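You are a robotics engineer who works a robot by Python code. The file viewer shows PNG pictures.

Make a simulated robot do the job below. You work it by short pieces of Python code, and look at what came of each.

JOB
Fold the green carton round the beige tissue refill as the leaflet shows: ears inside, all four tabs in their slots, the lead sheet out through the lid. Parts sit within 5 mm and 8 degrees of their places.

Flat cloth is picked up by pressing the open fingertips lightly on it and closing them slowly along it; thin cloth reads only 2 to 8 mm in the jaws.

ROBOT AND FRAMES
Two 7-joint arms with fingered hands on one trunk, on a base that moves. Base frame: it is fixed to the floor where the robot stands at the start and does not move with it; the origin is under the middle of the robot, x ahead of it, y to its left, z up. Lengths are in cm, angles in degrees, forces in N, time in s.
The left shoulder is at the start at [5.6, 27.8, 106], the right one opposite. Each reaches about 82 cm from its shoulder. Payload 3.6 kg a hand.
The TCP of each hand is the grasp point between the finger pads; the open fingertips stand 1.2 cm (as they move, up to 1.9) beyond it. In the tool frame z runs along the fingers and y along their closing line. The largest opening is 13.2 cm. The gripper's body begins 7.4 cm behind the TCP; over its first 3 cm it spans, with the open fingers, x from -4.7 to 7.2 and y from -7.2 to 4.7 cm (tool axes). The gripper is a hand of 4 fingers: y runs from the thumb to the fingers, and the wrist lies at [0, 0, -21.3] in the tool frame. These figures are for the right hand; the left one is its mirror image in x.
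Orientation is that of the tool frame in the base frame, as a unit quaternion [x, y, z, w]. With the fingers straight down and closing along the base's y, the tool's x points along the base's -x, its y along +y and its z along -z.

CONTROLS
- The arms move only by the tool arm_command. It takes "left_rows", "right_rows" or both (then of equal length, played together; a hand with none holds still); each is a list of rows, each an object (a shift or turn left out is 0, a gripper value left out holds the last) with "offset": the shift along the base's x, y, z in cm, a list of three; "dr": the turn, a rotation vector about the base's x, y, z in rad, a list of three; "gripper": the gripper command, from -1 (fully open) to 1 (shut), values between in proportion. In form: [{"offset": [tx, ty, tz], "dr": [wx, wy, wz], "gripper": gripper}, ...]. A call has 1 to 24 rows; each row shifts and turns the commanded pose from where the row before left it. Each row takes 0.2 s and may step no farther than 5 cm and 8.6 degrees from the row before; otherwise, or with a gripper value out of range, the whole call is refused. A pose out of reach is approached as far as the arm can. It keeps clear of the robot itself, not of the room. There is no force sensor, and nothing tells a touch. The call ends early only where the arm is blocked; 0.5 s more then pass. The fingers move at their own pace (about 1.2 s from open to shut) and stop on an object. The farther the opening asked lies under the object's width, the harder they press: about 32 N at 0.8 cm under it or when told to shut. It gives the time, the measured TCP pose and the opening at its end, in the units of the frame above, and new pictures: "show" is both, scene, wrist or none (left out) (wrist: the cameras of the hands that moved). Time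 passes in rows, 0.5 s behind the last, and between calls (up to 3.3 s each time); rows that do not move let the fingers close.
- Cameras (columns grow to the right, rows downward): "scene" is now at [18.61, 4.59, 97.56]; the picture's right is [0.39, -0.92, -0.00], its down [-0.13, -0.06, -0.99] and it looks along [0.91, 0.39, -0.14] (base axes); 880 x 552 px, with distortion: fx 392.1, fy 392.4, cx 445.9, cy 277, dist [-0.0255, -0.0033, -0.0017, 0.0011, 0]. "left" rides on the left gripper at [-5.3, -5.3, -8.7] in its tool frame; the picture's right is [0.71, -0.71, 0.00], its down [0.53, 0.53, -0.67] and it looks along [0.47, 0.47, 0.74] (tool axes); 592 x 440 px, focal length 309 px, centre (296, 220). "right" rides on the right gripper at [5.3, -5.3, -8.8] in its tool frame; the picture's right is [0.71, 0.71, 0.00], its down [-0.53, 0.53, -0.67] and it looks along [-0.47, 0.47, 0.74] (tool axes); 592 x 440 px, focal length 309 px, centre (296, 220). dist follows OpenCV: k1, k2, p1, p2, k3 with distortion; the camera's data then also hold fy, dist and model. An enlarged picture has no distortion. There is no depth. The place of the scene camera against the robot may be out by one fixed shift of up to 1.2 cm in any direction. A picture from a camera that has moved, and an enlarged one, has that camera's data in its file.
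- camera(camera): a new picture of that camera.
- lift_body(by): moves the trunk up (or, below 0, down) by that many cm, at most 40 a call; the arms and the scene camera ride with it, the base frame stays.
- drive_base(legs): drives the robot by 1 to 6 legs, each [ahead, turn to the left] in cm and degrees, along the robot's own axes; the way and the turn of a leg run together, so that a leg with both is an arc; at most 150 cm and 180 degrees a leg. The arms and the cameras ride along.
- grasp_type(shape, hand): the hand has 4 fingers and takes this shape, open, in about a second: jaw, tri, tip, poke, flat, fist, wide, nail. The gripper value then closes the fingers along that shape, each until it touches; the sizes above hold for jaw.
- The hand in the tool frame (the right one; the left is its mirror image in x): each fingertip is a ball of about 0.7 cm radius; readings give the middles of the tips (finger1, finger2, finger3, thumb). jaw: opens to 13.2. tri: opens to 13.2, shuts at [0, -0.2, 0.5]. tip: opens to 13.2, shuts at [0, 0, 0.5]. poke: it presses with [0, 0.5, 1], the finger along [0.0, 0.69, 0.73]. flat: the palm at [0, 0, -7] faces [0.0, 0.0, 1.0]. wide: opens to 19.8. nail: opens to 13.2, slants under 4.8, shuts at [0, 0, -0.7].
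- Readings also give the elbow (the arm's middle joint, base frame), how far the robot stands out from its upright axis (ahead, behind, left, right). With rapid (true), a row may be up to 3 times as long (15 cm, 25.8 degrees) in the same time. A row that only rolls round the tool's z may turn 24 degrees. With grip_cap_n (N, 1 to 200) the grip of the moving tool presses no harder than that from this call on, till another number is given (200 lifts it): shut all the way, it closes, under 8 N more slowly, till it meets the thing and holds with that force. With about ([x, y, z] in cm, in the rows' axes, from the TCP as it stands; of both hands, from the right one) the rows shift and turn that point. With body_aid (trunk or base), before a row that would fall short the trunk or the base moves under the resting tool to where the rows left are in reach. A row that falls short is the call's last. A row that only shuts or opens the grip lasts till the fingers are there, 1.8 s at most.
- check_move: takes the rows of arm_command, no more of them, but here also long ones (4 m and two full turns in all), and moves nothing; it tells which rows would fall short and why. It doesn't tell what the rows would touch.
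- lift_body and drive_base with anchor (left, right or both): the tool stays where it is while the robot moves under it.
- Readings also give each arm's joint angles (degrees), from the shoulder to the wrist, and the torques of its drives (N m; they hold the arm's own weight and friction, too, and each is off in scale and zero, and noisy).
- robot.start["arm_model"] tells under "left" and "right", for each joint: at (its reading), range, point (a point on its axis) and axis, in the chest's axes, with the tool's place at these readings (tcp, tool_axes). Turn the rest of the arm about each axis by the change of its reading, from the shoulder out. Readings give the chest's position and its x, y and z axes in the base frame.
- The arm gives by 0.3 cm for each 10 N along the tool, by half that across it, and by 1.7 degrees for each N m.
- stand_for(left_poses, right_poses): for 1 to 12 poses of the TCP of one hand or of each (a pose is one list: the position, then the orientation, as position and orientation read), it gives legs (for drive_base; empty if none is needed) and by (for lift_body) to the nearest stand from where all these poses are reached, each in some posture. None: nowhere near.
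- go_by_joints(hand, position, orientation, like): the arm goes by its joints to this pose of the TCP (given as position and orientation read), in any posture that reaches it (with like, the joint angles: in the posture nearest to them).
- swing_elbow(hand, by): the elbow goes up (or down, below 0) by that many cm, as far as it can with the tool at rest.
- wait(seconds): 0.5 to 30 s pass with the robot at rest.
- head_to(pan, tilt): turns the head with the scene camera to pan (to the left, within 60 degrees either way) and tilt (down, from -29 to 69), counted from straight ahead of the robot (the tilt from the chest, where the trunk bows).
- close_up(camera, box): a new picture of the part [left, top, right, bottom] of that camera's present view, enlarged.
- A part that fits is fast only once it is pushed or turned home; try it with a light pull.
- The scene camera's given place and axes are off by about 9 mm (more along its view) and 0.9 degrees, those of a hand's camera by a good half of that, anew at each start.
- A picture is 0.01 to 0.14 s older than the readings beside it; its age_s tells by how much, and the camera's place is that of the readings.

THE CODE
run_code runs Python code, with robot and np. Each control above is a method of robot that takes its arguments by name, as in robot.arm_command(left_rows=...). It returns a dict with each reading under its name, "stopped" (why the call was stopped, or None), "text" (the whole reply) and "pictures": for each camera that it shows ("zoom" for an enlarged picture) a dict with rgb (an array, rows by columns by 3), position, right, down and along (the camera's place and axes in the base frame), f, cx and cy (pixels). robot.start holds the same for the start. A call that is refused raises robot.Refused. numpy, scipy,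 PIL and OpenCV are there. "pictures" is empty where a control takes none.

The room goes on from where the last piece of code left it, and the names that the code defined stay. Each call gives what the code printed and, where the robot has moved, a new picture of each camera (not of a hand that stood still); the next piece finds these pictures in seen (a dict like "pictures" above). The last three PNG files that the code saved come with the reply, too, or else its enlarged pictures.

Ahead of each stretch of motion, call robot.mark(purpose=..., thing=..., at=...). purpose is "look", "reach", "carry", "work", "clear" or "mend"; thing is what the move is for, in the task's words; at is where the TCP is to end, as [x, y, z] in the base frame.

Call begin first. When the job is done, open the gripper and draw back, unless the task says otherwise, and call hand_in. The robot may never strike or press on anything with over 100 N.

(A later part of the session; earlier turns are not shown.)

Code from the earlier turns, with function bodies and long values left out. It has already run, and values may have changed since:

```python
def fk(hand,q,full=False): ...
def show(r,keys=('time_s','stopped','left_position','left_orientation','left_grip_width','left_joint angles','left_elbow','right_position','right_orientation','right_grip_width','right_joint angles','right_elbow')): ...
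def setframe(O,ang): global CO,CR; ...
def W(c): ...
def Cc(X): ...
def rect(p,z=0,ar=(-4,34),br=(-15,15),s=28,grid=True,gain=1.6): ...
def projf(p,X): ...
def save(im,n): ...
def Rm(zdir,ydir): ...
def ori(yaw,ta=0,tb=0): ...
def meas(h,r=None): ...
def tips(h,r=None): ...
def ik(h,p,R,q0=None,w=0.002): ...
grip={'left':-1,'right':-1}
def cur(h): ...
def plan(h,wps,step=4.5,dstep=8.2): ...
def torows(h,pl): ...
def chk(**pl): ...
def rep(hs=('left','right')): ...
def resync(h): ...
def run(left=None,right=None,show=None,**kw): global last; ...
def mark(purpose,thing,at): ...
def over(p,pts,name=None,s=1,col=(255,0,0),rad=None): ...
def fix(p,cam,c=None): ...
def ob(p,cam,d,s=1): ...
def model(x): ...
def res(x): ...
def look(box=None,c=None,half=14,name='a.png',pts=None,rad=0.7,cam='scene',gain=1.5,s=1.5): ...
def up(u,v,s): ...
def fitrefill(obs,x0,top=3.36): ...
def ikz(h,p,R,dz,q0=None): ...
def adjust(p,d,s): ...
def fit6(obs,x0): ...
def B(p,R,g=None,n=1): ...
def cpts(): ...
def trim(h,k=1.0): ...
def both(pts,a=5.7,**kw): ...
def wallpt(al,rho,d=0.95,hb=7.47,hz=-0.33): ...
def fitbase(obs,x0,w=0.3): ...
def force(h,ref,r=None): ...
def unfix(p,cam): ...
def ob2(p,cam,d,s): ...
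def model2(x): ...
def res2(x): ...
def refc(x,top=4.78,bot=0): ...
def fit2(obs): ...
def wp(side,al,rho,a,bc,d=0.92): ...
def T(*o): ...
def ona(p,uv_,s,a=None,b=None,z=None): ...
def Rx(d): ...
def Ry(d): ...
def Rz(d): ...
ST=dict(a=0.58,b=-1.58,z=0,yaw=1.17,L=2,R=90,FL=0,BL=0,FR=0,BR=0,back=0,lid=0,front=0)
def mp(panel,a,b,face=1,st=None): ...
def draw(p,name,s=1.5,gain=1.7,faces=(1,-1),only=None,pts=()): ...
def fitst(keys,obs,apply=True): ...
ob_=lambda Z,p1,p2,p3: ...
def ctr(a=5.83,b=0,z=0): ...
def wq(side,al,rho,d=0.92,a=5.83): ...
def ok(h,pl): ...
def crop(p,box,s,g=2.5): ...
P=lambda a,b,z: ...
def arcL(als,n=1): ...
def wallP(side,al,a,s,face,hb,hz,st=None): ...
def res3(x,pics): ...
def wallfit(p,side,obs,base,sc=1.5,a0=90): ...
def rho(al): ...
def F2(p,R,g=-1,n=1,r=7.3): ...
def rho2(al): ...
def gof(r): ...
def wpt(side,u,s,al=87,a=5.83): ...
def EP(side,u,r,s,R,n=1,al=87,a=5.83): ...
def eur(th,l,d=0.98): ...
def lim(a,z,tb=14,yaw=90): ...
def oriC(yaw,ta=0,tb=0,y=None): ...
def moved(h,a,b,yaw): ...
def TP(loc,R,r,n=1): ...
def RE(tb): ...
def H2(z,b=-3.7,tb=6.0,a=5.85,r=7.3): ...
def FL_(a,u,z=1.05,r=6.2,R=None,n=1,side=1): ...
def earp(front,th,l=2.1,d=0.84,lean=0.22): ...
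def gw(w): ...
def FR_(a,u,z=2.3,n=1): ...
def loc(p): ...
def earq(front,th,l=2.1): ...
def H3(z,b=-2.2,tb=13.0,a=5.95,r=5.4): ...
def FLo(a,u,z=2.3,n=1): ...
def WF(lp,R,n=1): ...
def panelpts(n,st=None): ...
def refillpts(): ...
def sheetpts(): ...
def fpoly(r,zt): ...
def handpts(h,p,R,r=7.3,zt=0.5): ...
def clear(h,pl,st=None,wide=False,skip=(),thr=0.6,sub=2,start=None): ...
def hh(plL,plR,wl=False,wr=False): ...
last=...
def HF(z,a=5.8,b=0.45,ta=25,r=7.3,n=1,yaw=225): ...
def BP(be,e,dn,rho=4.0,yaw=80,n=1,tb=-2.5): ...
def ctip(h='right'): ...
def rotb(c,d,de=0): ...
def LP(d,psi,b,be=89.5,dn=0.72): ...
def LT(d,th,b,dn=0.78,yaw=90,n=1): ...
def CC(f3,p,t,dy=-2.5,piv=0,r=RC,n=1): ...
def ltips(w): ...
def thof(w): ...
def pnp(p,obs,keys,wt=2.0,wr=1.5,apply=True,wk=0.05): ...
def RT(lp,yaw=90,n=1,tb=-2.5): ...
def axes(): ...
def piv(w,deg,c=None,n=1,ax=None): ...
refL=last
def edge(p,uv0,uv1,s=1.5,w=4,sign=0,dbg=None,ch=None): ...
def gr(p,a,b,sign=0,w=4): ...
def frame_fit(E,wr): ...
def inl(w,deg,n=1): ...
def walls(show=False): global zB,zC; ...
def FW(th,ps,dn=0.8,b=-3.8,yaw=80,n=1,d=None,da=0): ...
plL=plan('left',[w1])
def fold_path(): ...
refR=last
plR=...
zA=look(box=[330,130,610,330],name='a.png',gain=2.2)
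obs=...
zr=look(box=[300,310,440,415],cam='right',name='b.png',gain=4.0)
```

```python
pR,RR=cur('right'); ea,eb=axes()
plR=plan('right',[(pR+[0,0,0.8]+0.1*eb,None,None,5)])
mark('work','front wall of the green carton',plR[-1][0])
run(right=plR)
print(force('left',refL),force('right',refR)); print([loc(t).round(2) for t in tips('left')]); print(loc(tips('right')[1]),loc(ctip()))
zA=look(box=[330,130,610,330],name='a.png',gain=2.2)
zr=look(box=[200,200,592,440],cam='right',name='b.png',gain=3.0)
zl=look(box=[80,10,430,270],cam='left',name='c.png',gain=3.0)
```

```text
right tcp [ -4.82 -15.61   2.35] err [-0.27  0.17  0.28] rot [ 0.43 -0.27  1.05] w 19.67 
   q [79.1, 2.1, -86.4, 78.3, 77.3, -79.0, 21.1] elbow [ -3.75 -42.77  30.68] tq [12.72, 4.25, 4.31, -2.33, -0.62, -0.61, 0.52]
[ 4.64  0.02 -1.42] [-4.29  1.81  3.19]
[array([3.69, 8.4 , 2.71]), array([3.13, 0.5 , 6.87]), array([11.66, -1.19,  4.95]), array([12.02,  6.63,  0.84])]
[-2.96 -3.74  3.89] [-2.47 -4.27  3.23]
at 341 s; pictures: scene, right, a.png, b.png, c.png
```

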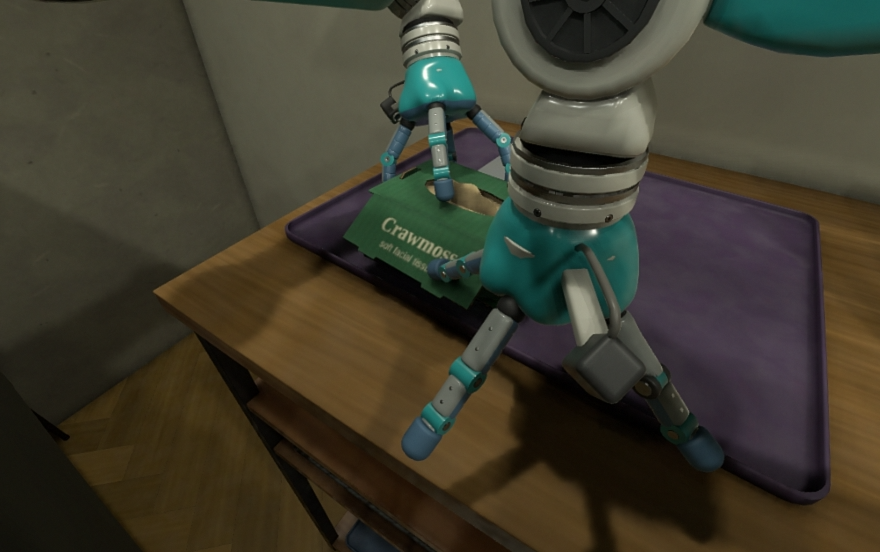

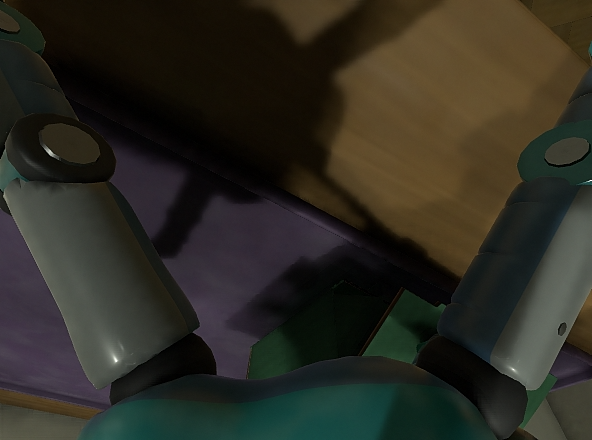

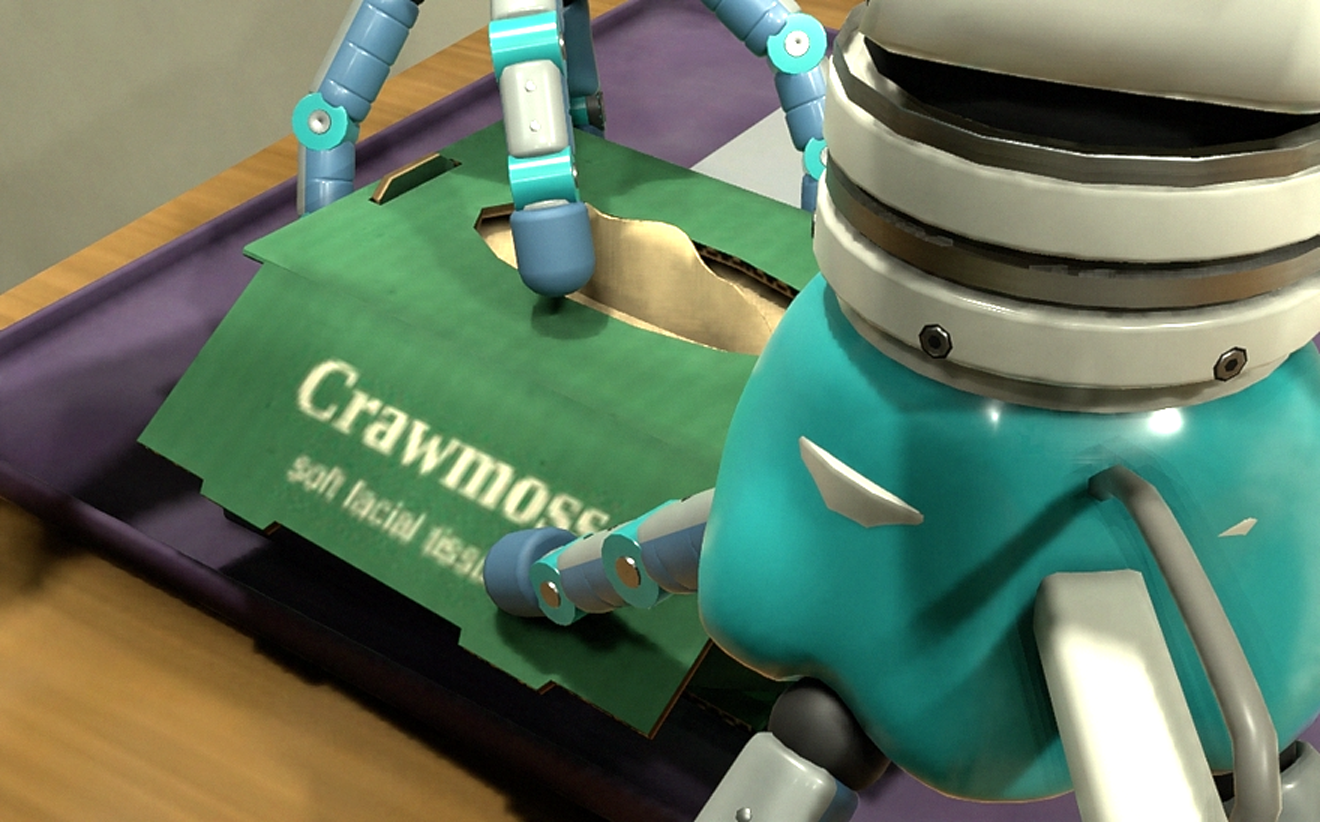

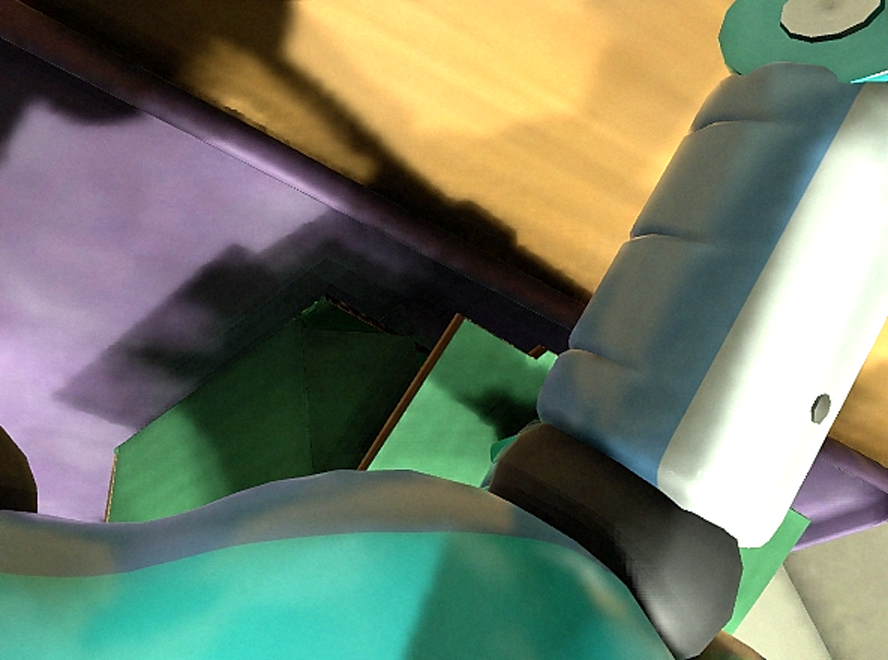

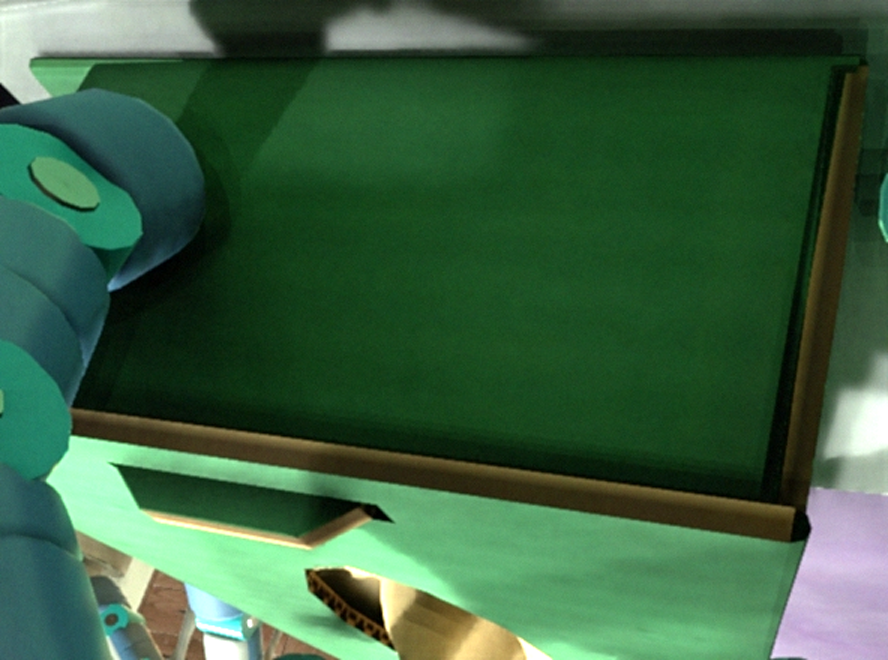

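```python
ST.update(a=0.5,b=-1.85,yaw=-4.3)
plR=plan('right',[RT((-3.9,-3.9,5.2),80,2),RT((-4.9,-3.9,6.3),80,2),RT((-6.3,-3.9,6.2),80,2)])
print(ok('right',plR))
mark('mend','front wall of the green carton',plR[-1][0])
run(right=plR)
refR=last
print(force('left',refL)); print([loc(t).round(2) for t in tips('left')]); print(loc(tips('right')[1]),loc(ctip()))
zA=look(box=[320,130,600,330],name='a.png',gain=2.2)
zr=look(box=[200,200,592,440],cam='right',name='b.png',gain=3.0)
zl=look(box=[80,10,430,270],cam='left',name='c.png',gain=3.0)
```

```text
OK
right tcp [ -8.64 -15.61   4.98] err [-0.02 -0.12  0.24] rot [ 0.08 -0.23  0.08] w 19.64 
   q [81.0, 1.9, -84.6, 86.2, 77.8, -82.8, 30.4] elbow [ -3.66 -42.64  31.9 ] tq [11.87, 2.8, 5.34, 0.47, 0.12, -0.17, 0.01]
[-0.36  0.96 -1.06]
[array([3.85, 8.28, 2.44]), array([3.1 , 0.54, 6.67]), array([11.43, -1.27,  4.66]), array([12.1 ,  6.49,  0.62])]
[-6.28 -4.31  6.05] [-6.3  -4.18  5.9 ]
at 343 s; pictures: scene, right, a.png, b.png, c.png
```

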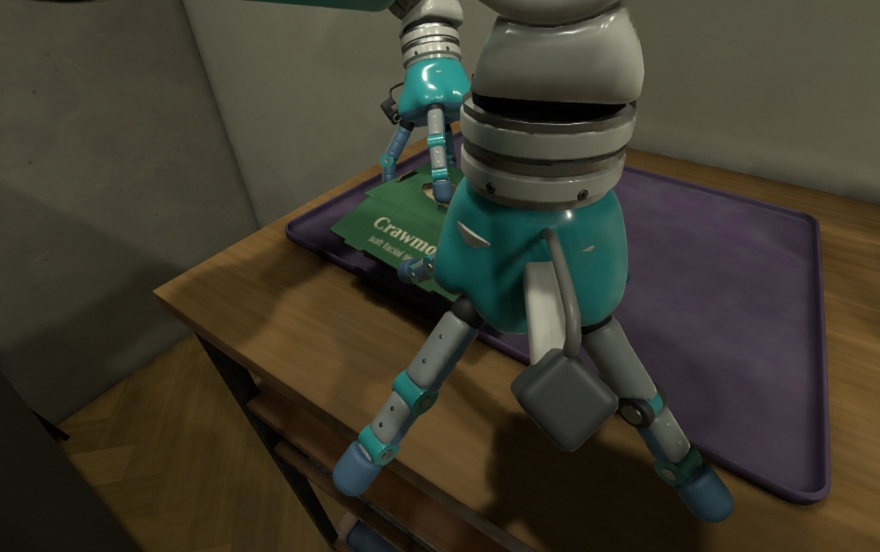

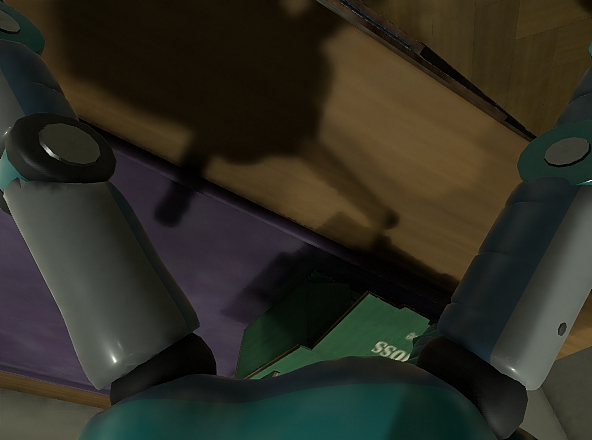

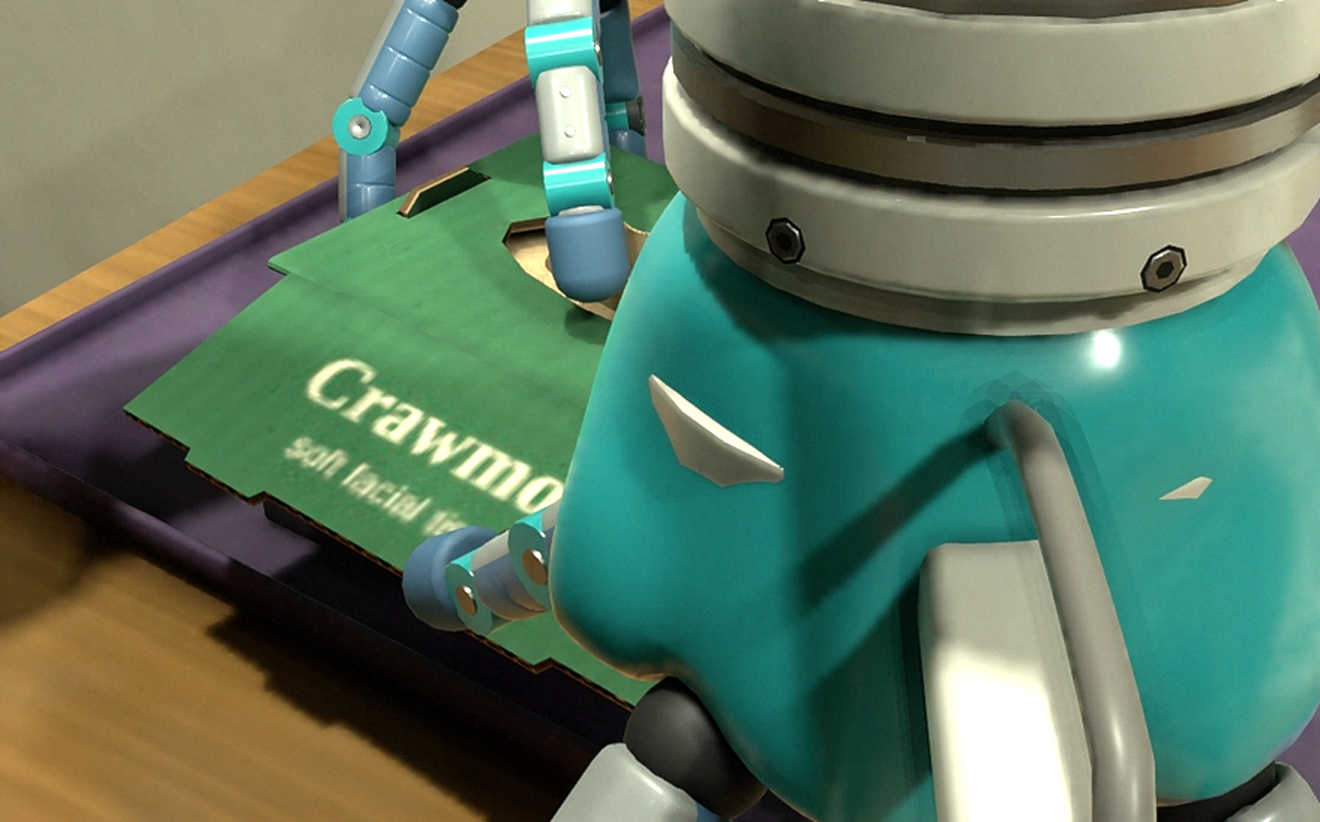

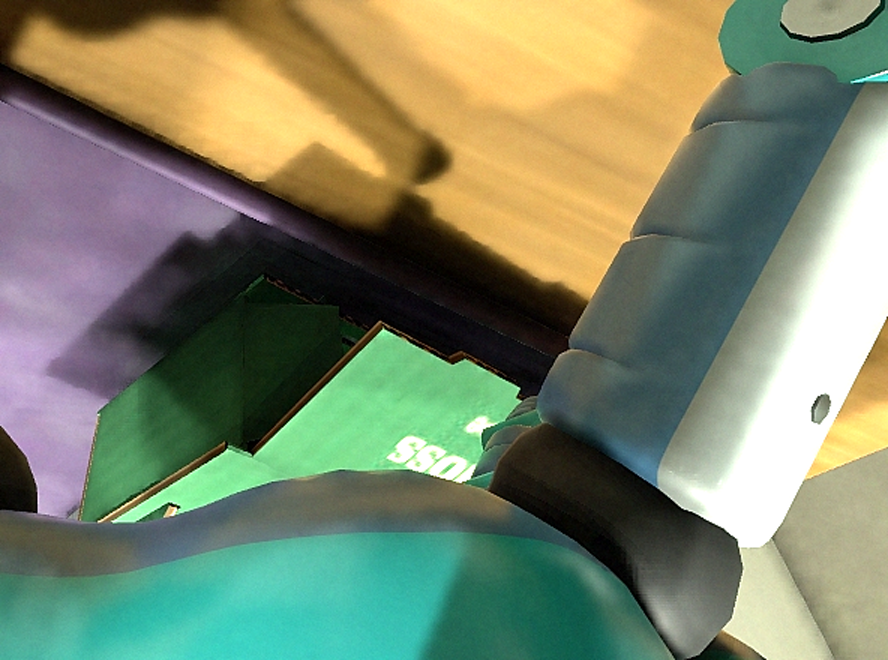

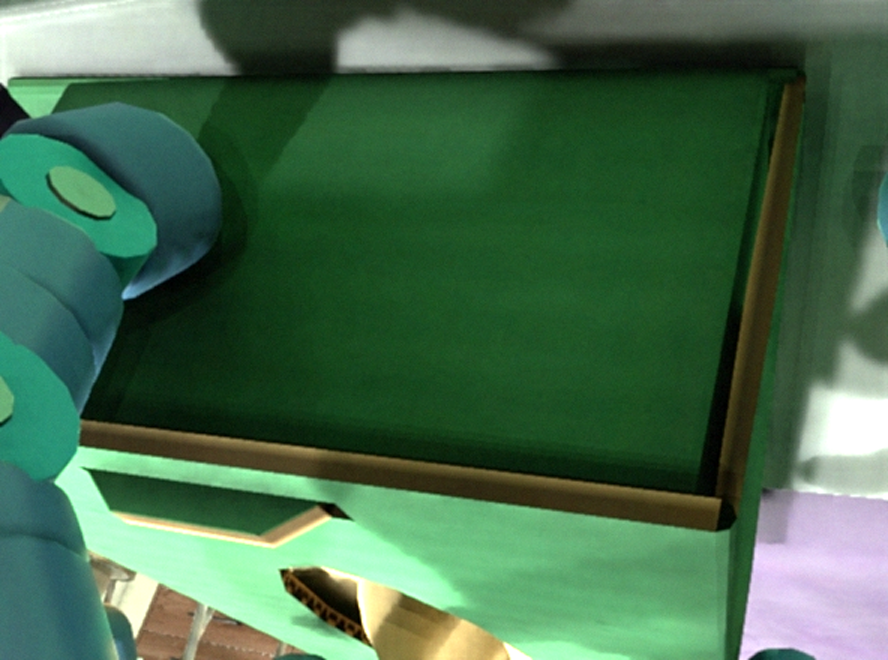

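```python
obs=[(zA,('lid',26.96,8.32,-1),(269,261),1.5),(zA,('front',32.35,7.6,-1),(123,407),1.5),(zA,('front',32.65,5.05,-1),(185,458),1.5),(zA,('front',32.65,2.9,-1),(249,498),1.5),(zA,('front',32.65,-5.05,-1),(533,667),1.5),
(zA,('lid',23.35,7.39,-1),(407,218),1.5),(zA,('lid',20.3,7.39,-1),(489,176),1.5),(zA,('L',6.8,13.7,-1),(464,167),1.5)]
ST.update(lid=90,front=21,back=90,L=90,R=90)
fitst(['a','b','yaw','lid','front'],obs,apply=True)
draw(zA,'a.png',gain=2.2,faces=(-1,),only=('front','lid'),pts=[tips('right')[1]])
draw(zr,'b.png',gain=3,only=('FR','front','R','base'))
zl=look(box=[100,170,290,270],cam='left',name='c.png',gain=3.0)
print(loc(tips('right')[1]),loc(ctip()),loc(mp('front',32.65,-4,-1)),[loc(t).round(2) for t in tips('left')])
```

```text
res [ 1.5 -1.  -1.3  1.1 -0.7  1.2  0.5  0.2 -0.1 -1.6 -0.8  0.2 -0.1  0.9
  1.2 -0.6]
{'a': 0.05, 'b': -1.9, 'yaw': -4.57, 'lid': 89.95, 'front': 14.05}
[-5.81 -4.25  6.05] [-5.84 -4.12  5.9 ] [-4.93 -4.    4.2 ] [array([4.26, 8.38, 2.44]), array([3.54, 0.64, 6.67]), array([11.88, -1.13,  4.66]), array([12.51,  6.64,  0.62])]
at 343 s; pictures: a.png, b.png, c.png
```

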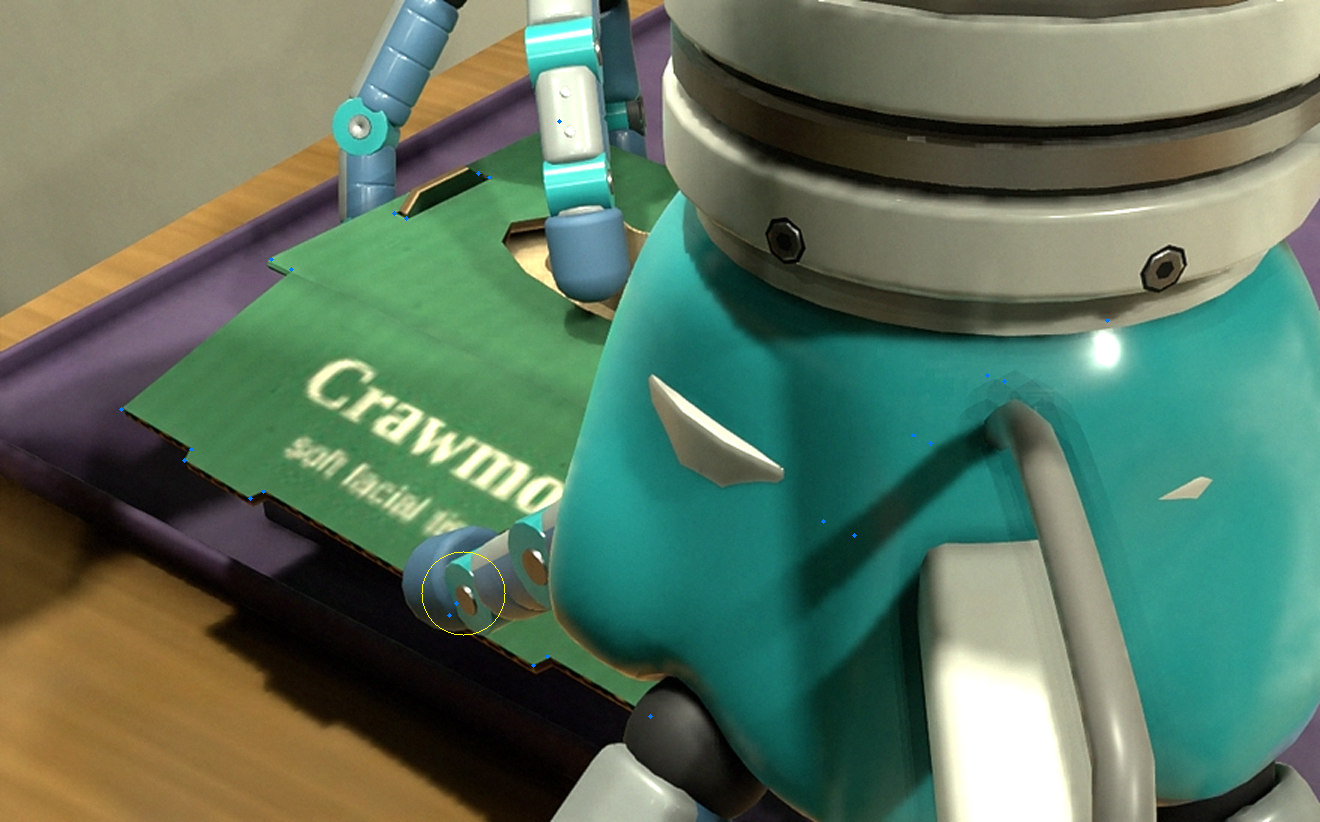

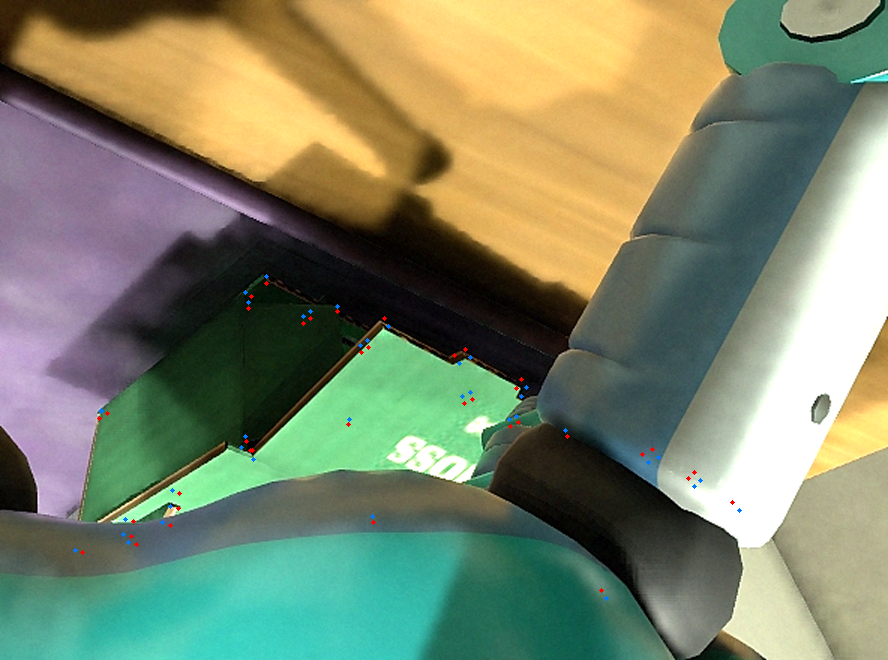

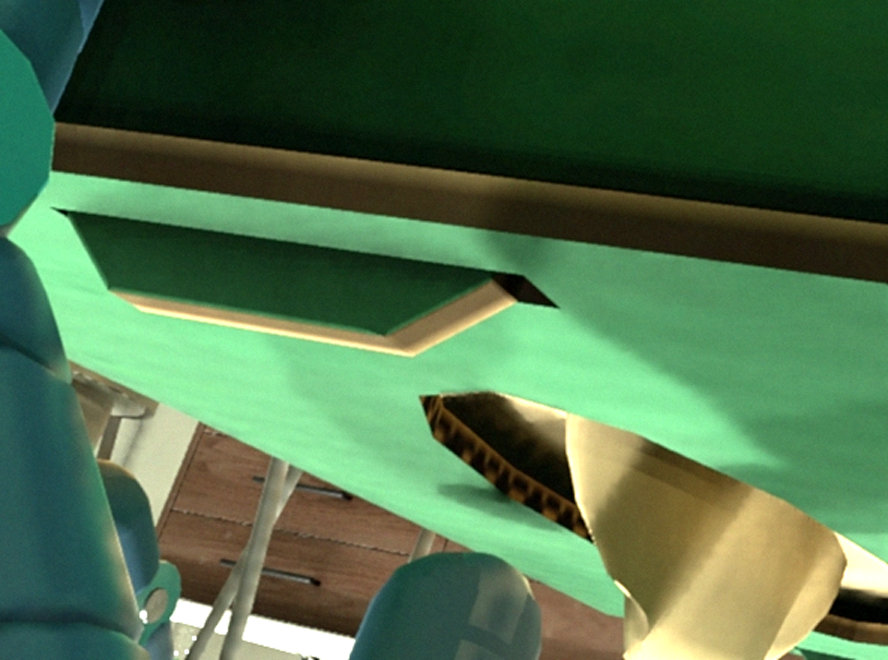

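```python
zt=look(box=[375,240,455,300],name='a.png',gain=3)
p,R=meas('right')
cands=[p+R@np.array([0,10.2,-1.6]),p+R@np.array([0,10.4,-1.85])]
draw(zt,'a.png',gain=3,only=('front',),faces=(-1,),pts=cands)
print([loc(c).round(2) for c in cands],last['right_fingertips'])
for d in np.eye(3): print(((projf(zt,W(cands[0]+Rz(ST['yaw'])@d))-projf(zt,W(cands[0])))*1.5).round(0))
```

```text
[array([-5.86, -4.24,  6.16]), array([-5.83, -4.03,  6.41])] [[10.44, -0.02, -1.66], [-0.05, 10.2, -1.49], [-10.43, 0.02, -1.77], [0.0, -10.48, -1.88]]
[[129. -91.]]
[[-135.  -77.]]
[[ -10. -149.]]
at 343 s; pictures: a.png
```

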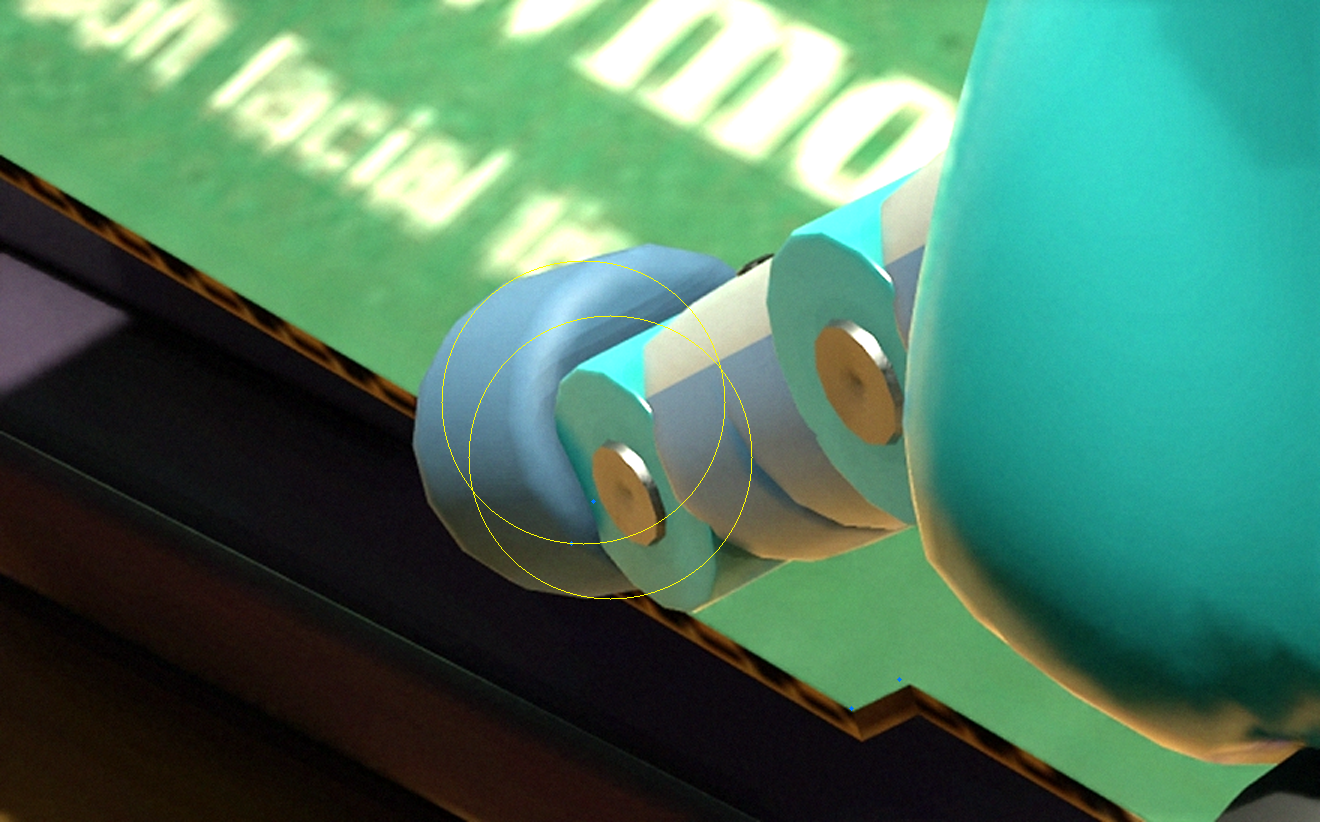

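```python
def RB(a,z,b=-4.0,yaw=80,n=1): return WF((a,b-0.12,z-0.3),oriC(yaw,0,-2.5),n)
plR=plan('right',[RB(-5.9,4.6,n=2),RB(-5.6,4.3,n=2),RB(-5.15,3.28,n=3),RB(-4.65,2.5,n=3),RB(-3.8,2.45,n=4)])
print(ok('right',plR))
mark('work','front wall of the green carton',plR[-1][0])
run(right=plR)
print(force('left',refL),force('right',refR)); print([loc(t).round(2) for t in tips('left')]); print(loc(tips('right')[1]),loc(ctip()))
zA=look(box=[320,130,600,330],name='a.png',gain=2.2)
zr=look(box=[200,200,592,440],cam='right',name='b.png',gain=3.0)
zl=look(box=[80,10,430,270],cam='left',name='c.png',gain=3.0)
```

```text
OK
right tcp [ -6.83 -15.57   0.98] err [-0.2   0.07 -0.01] rot [ 0.08 -0.23  0.25] w 19.64 
   q [78.1, 0.7, -88.2, 79.8, 76.1, -78.4, 25.7] elbow [ -4.45 -42.63  30.09] tq [13.13, 2.94, 5.39, -1.46, -0.55, -0.06, 0.18]
[ 3.68  1.28 -2.24] [-3.39 -1.22  1.21]
[array([4.33, 8.46, 2.62]), array([3.68, 0.66, 6.76]), array([12.3 , -1.18,  4.93]), array([12.6 ,  6.74,  0.73])]
[-3.97 -3.88  2.42] [-3.8  -4.12  2.15]
at 346 s; pictures: scene, right, a.png, b.png, c.png
```

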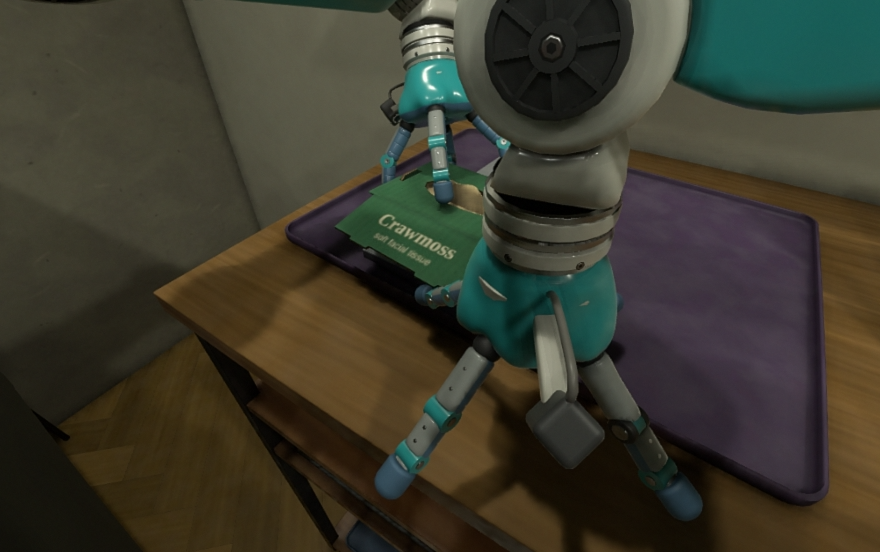

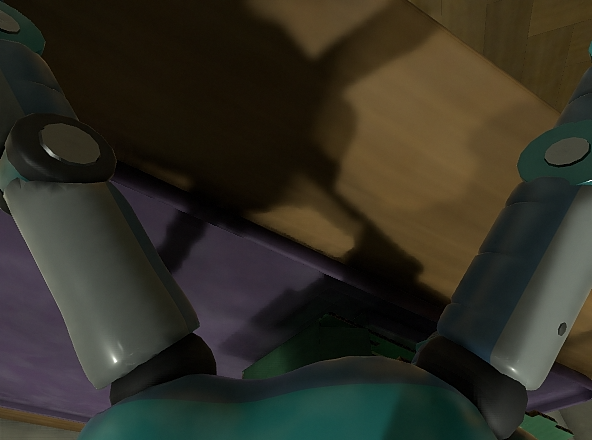

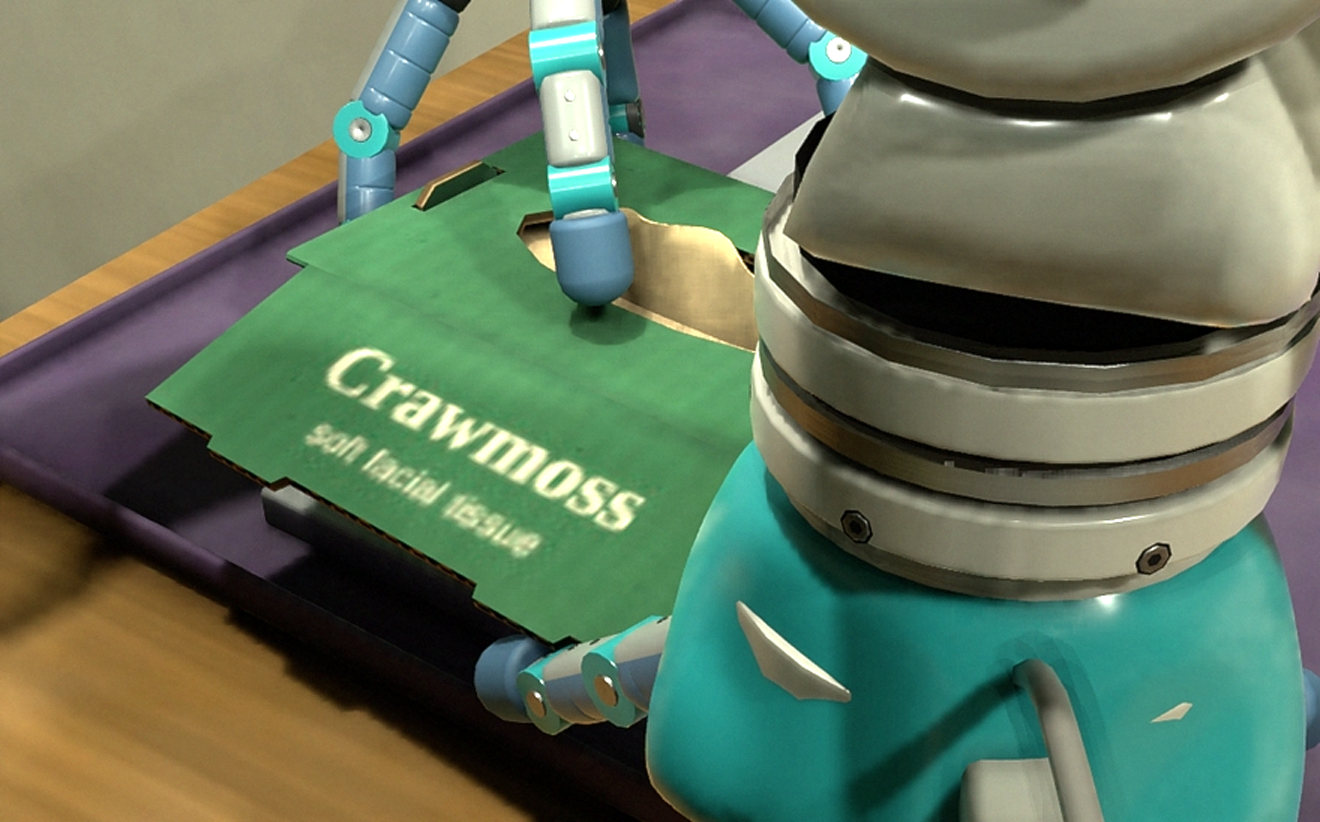

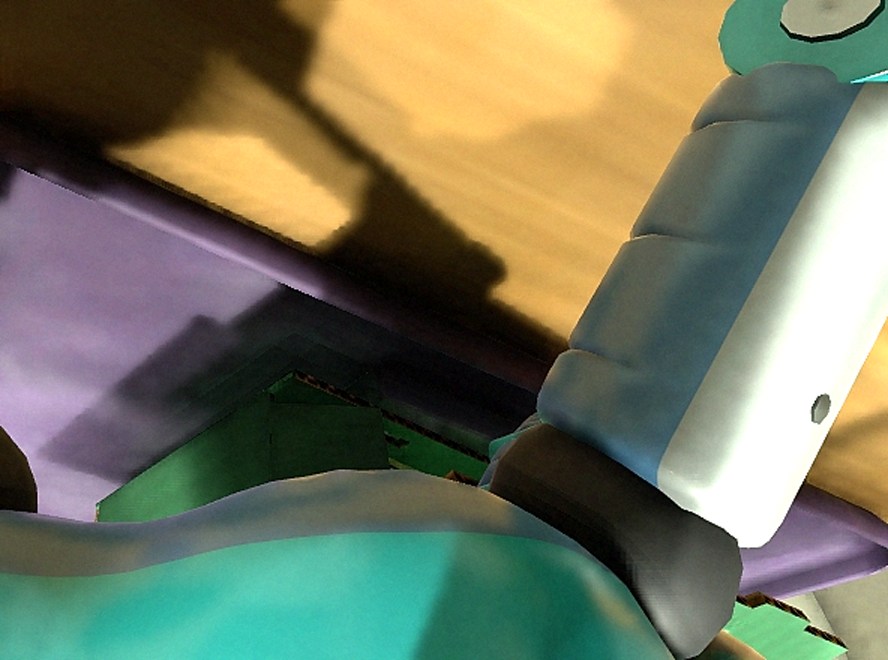

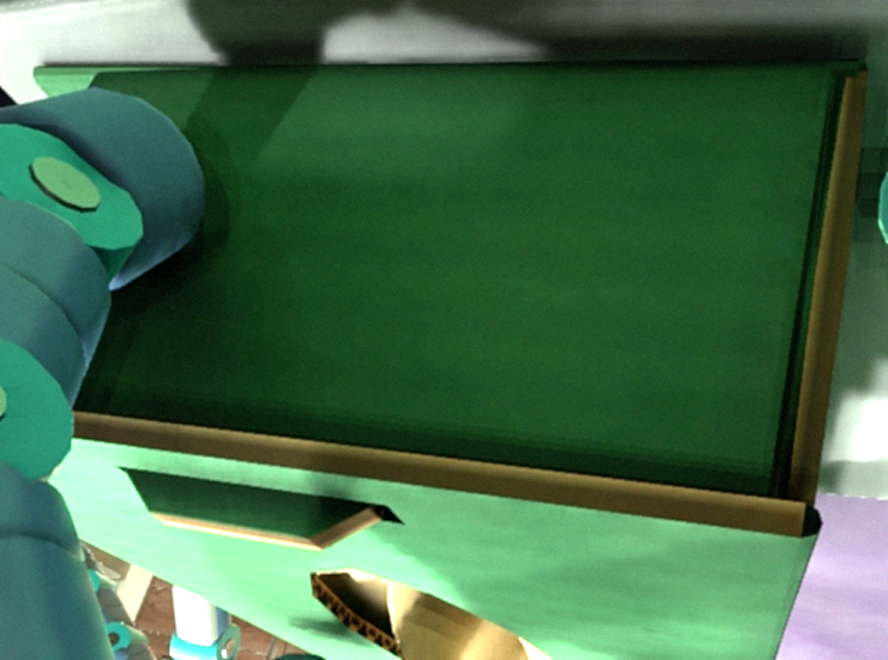

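```python
plR=plan('right',[RB(-5.3,2.6,-3.9,88,2),RB(-6.25,3.5,-3.4,110,3),RB(-5.75,3.35,-3.4,110,2),RB(-5.05,2.65,-3.4,110,3),RB(-4.25,2.0,-3.4,110,3)])
print(ok('right',plR))
sh=[(p_+[0,0.12,0.3],R_,g_) for p_,R_,g_ in plR]
clear('right',sh[1:5],dict(ST,front=14),wide=True,start=sh[1],thr=1.0)
clear('right',sh[-1:],dict(ST,front=33,a=ST['a']+1.0),wide=True,start=sh[-1],thr=1.5)
clear('right',sh[-1:],dict(ST,front=55,lid=83,a=ST['a']),wide=True,start=sh[-1],thr=1.5)
print(min(hh([cur('left')+(grip['left'],)],plR,wr=True)))
```

```text
OK
right 4 rows; near: {('f2tip', 'front'): (0.54, 2), ('f2', 'front'): (-0.39, 1), ('f3', 'lid'): (0.74, 3)}
right 1 rows; near: {('f3', 'lid'): (1.26, 0), ('f2tip', 'front'): (0.32, 0), ('f2', 'front'): (-0.03, 0), ('f3tip', 'R'): (1.13, 0), ('f3', 'R'): (1.18, 0)}
right 1 rows; near: {('f3', 'lid'): (1.39, 0), ('body', 'lid'): (1.4, 0), ('f2tip', 'front'): (0.41, 0), ('f2', 'front'): (-0.03, 0), ('f3tip', 'R'): (1.05, 0), ('f3', 'R'): (1.1, 0)}
8.1
at 346 s; pictures: scene
```

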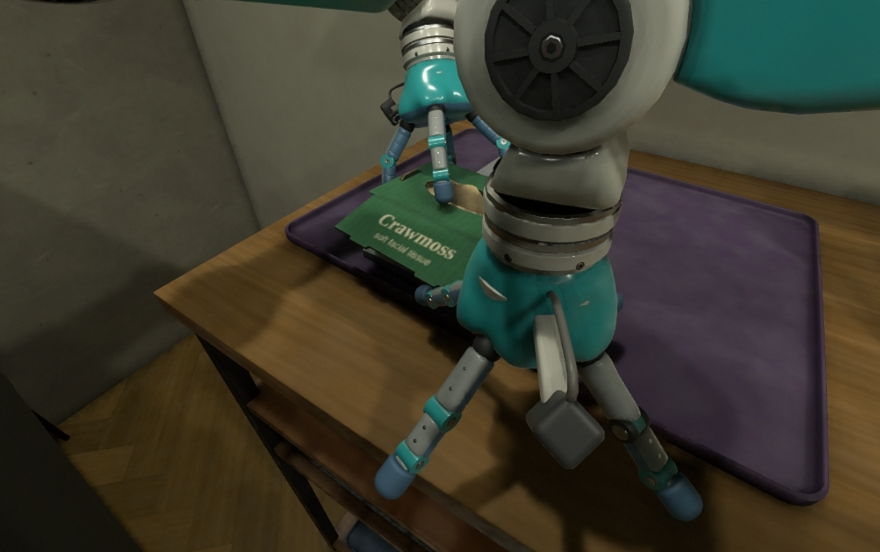

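```python
mark('work','front wall of the green carton',plR[-1][0])
run(right=plR)
print(force('left',refL),force('right',refR)); print([loc(t).round(2) for t in tips('left')]); print(loc(tips('right')[1]),loc(ctip()))
zA=look(box=[320,130,600,330],name='a.png',gain=2.2)
zr=look(box=[200,200,592,440],cam='right',name='b.png',gain=3.0)
zl=look(box=[80,10,430,270],cam='left',name='c.png',gain=3.0)
```

```text
right tcp [ -2.03 -14.98   0.65] err [-0.28 -0.01  0.13] rot [ 0.43 -0.25  0.69] w 19.62 
   q [79.0, -0.5, -87.8, 68.3, 79.1, -76.1, -14.9] elbow [ -4.63 -41.95  30.24] tq [13.15, 4.36, 4.17, -1.83, -0.56, -0.14, 0.27]
[ 2.62  1.15 -1.31] [-3.92 -0.    2.93]
[array([4.29, 8.47, 2.65]), array([3.63, 0.69, 6.83]), array([12.19, -1.15,  4.88]), array([12.57,  6.73,  0.78])]
[-4.66 -3.41  2.15] [-4.25 -3.52  1.7 ]
at 349 s; pictures: scene, right, a.png, b.png, c.png
```

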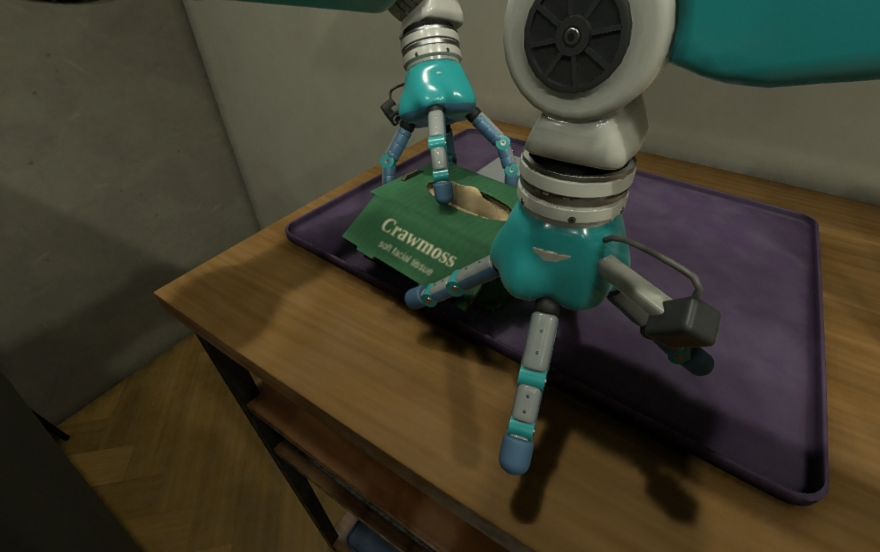

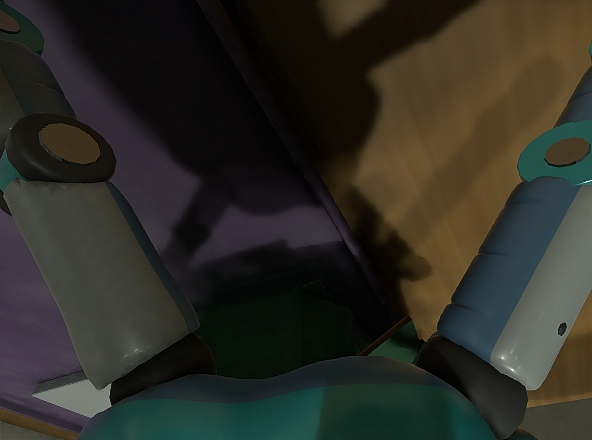

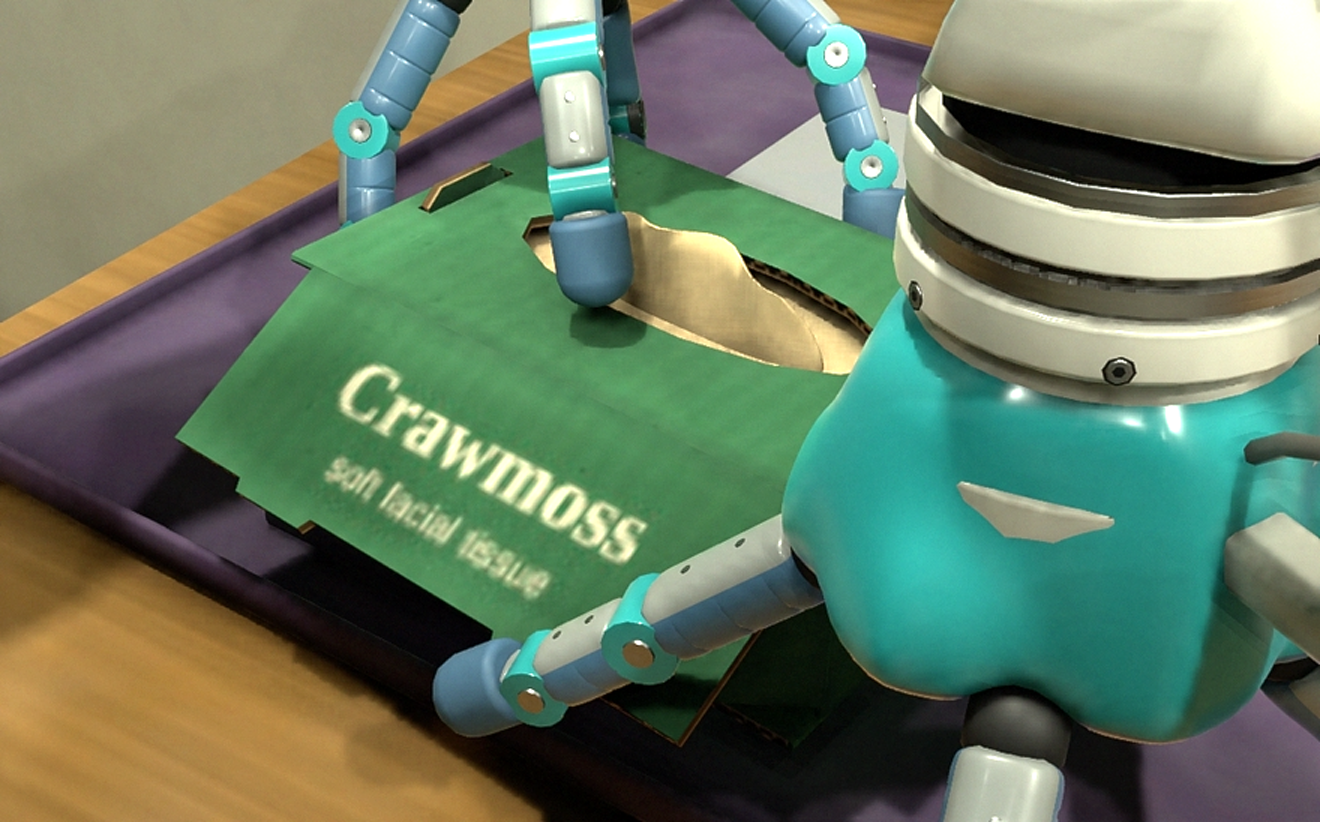

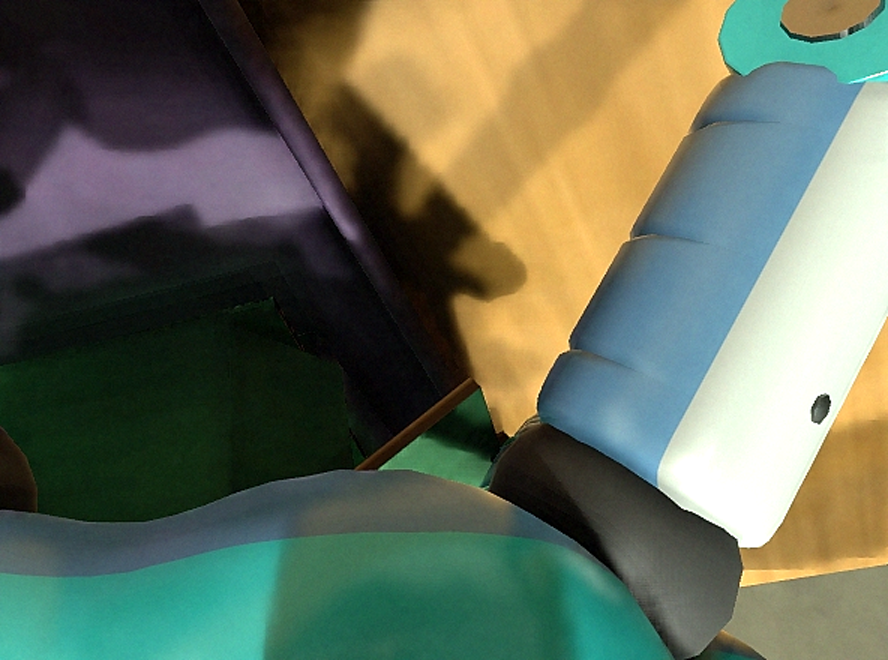

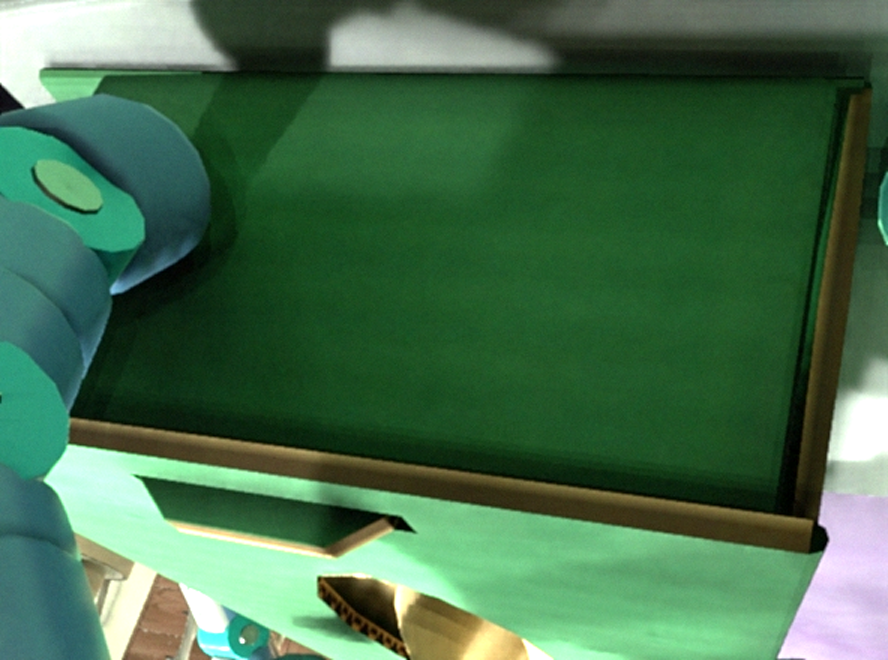

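```python
plR=plan('right',[RB(-3.95,2.4,-3.4,110,3),RB(-3.45,2.55,-3.4,110,4)])
mark('work','front wall of the green carton',plR[-1][0])
run(right=plR)
print(force('left',refL),force('right',refR)); print([loc(t).round(2) for t in tips('left')]); print(loc(tips('right')[1]),loc(ctip()))
zA=look(box=[320,130,600,330],name='a.png',gain=2.2)
zr=look(box=[200,200,592,440],cam='right',name='b.png',gain=3.0)
zl=look(box=[80,10,430,270],cam='left',name='c.png',gain=3.0)
```

```text
right tcp [ -1.47 -15.06   1.26] err [-0.51 -0.03  0.19] rot [ 0.5  -0.09  1.16] w 19.6 
   q [79.5, -0.2, -87.2, 67.5, 79.7, -76.6, -16.5] elbow [ -4.33 -41.86  30.92] tq [14.27, 4.64, 4.74, -2.74, -0.89, -0.04, 0.48]
[ 5.56  0.19 -1.89] [-5.7  -0.46  1.35]
[array([4.42, 8.45, 2.61]), array([3.77, 0.66, 6.78]), array([12.35, -1.15,  4.85]), array([12.7 ,  6.73,  0.75])]
[-4.27 -3.32  2.85] [-3.45 -3.52  2.25]
at 351 s; pictures: scene, right, a.png, b.png, c.png
```

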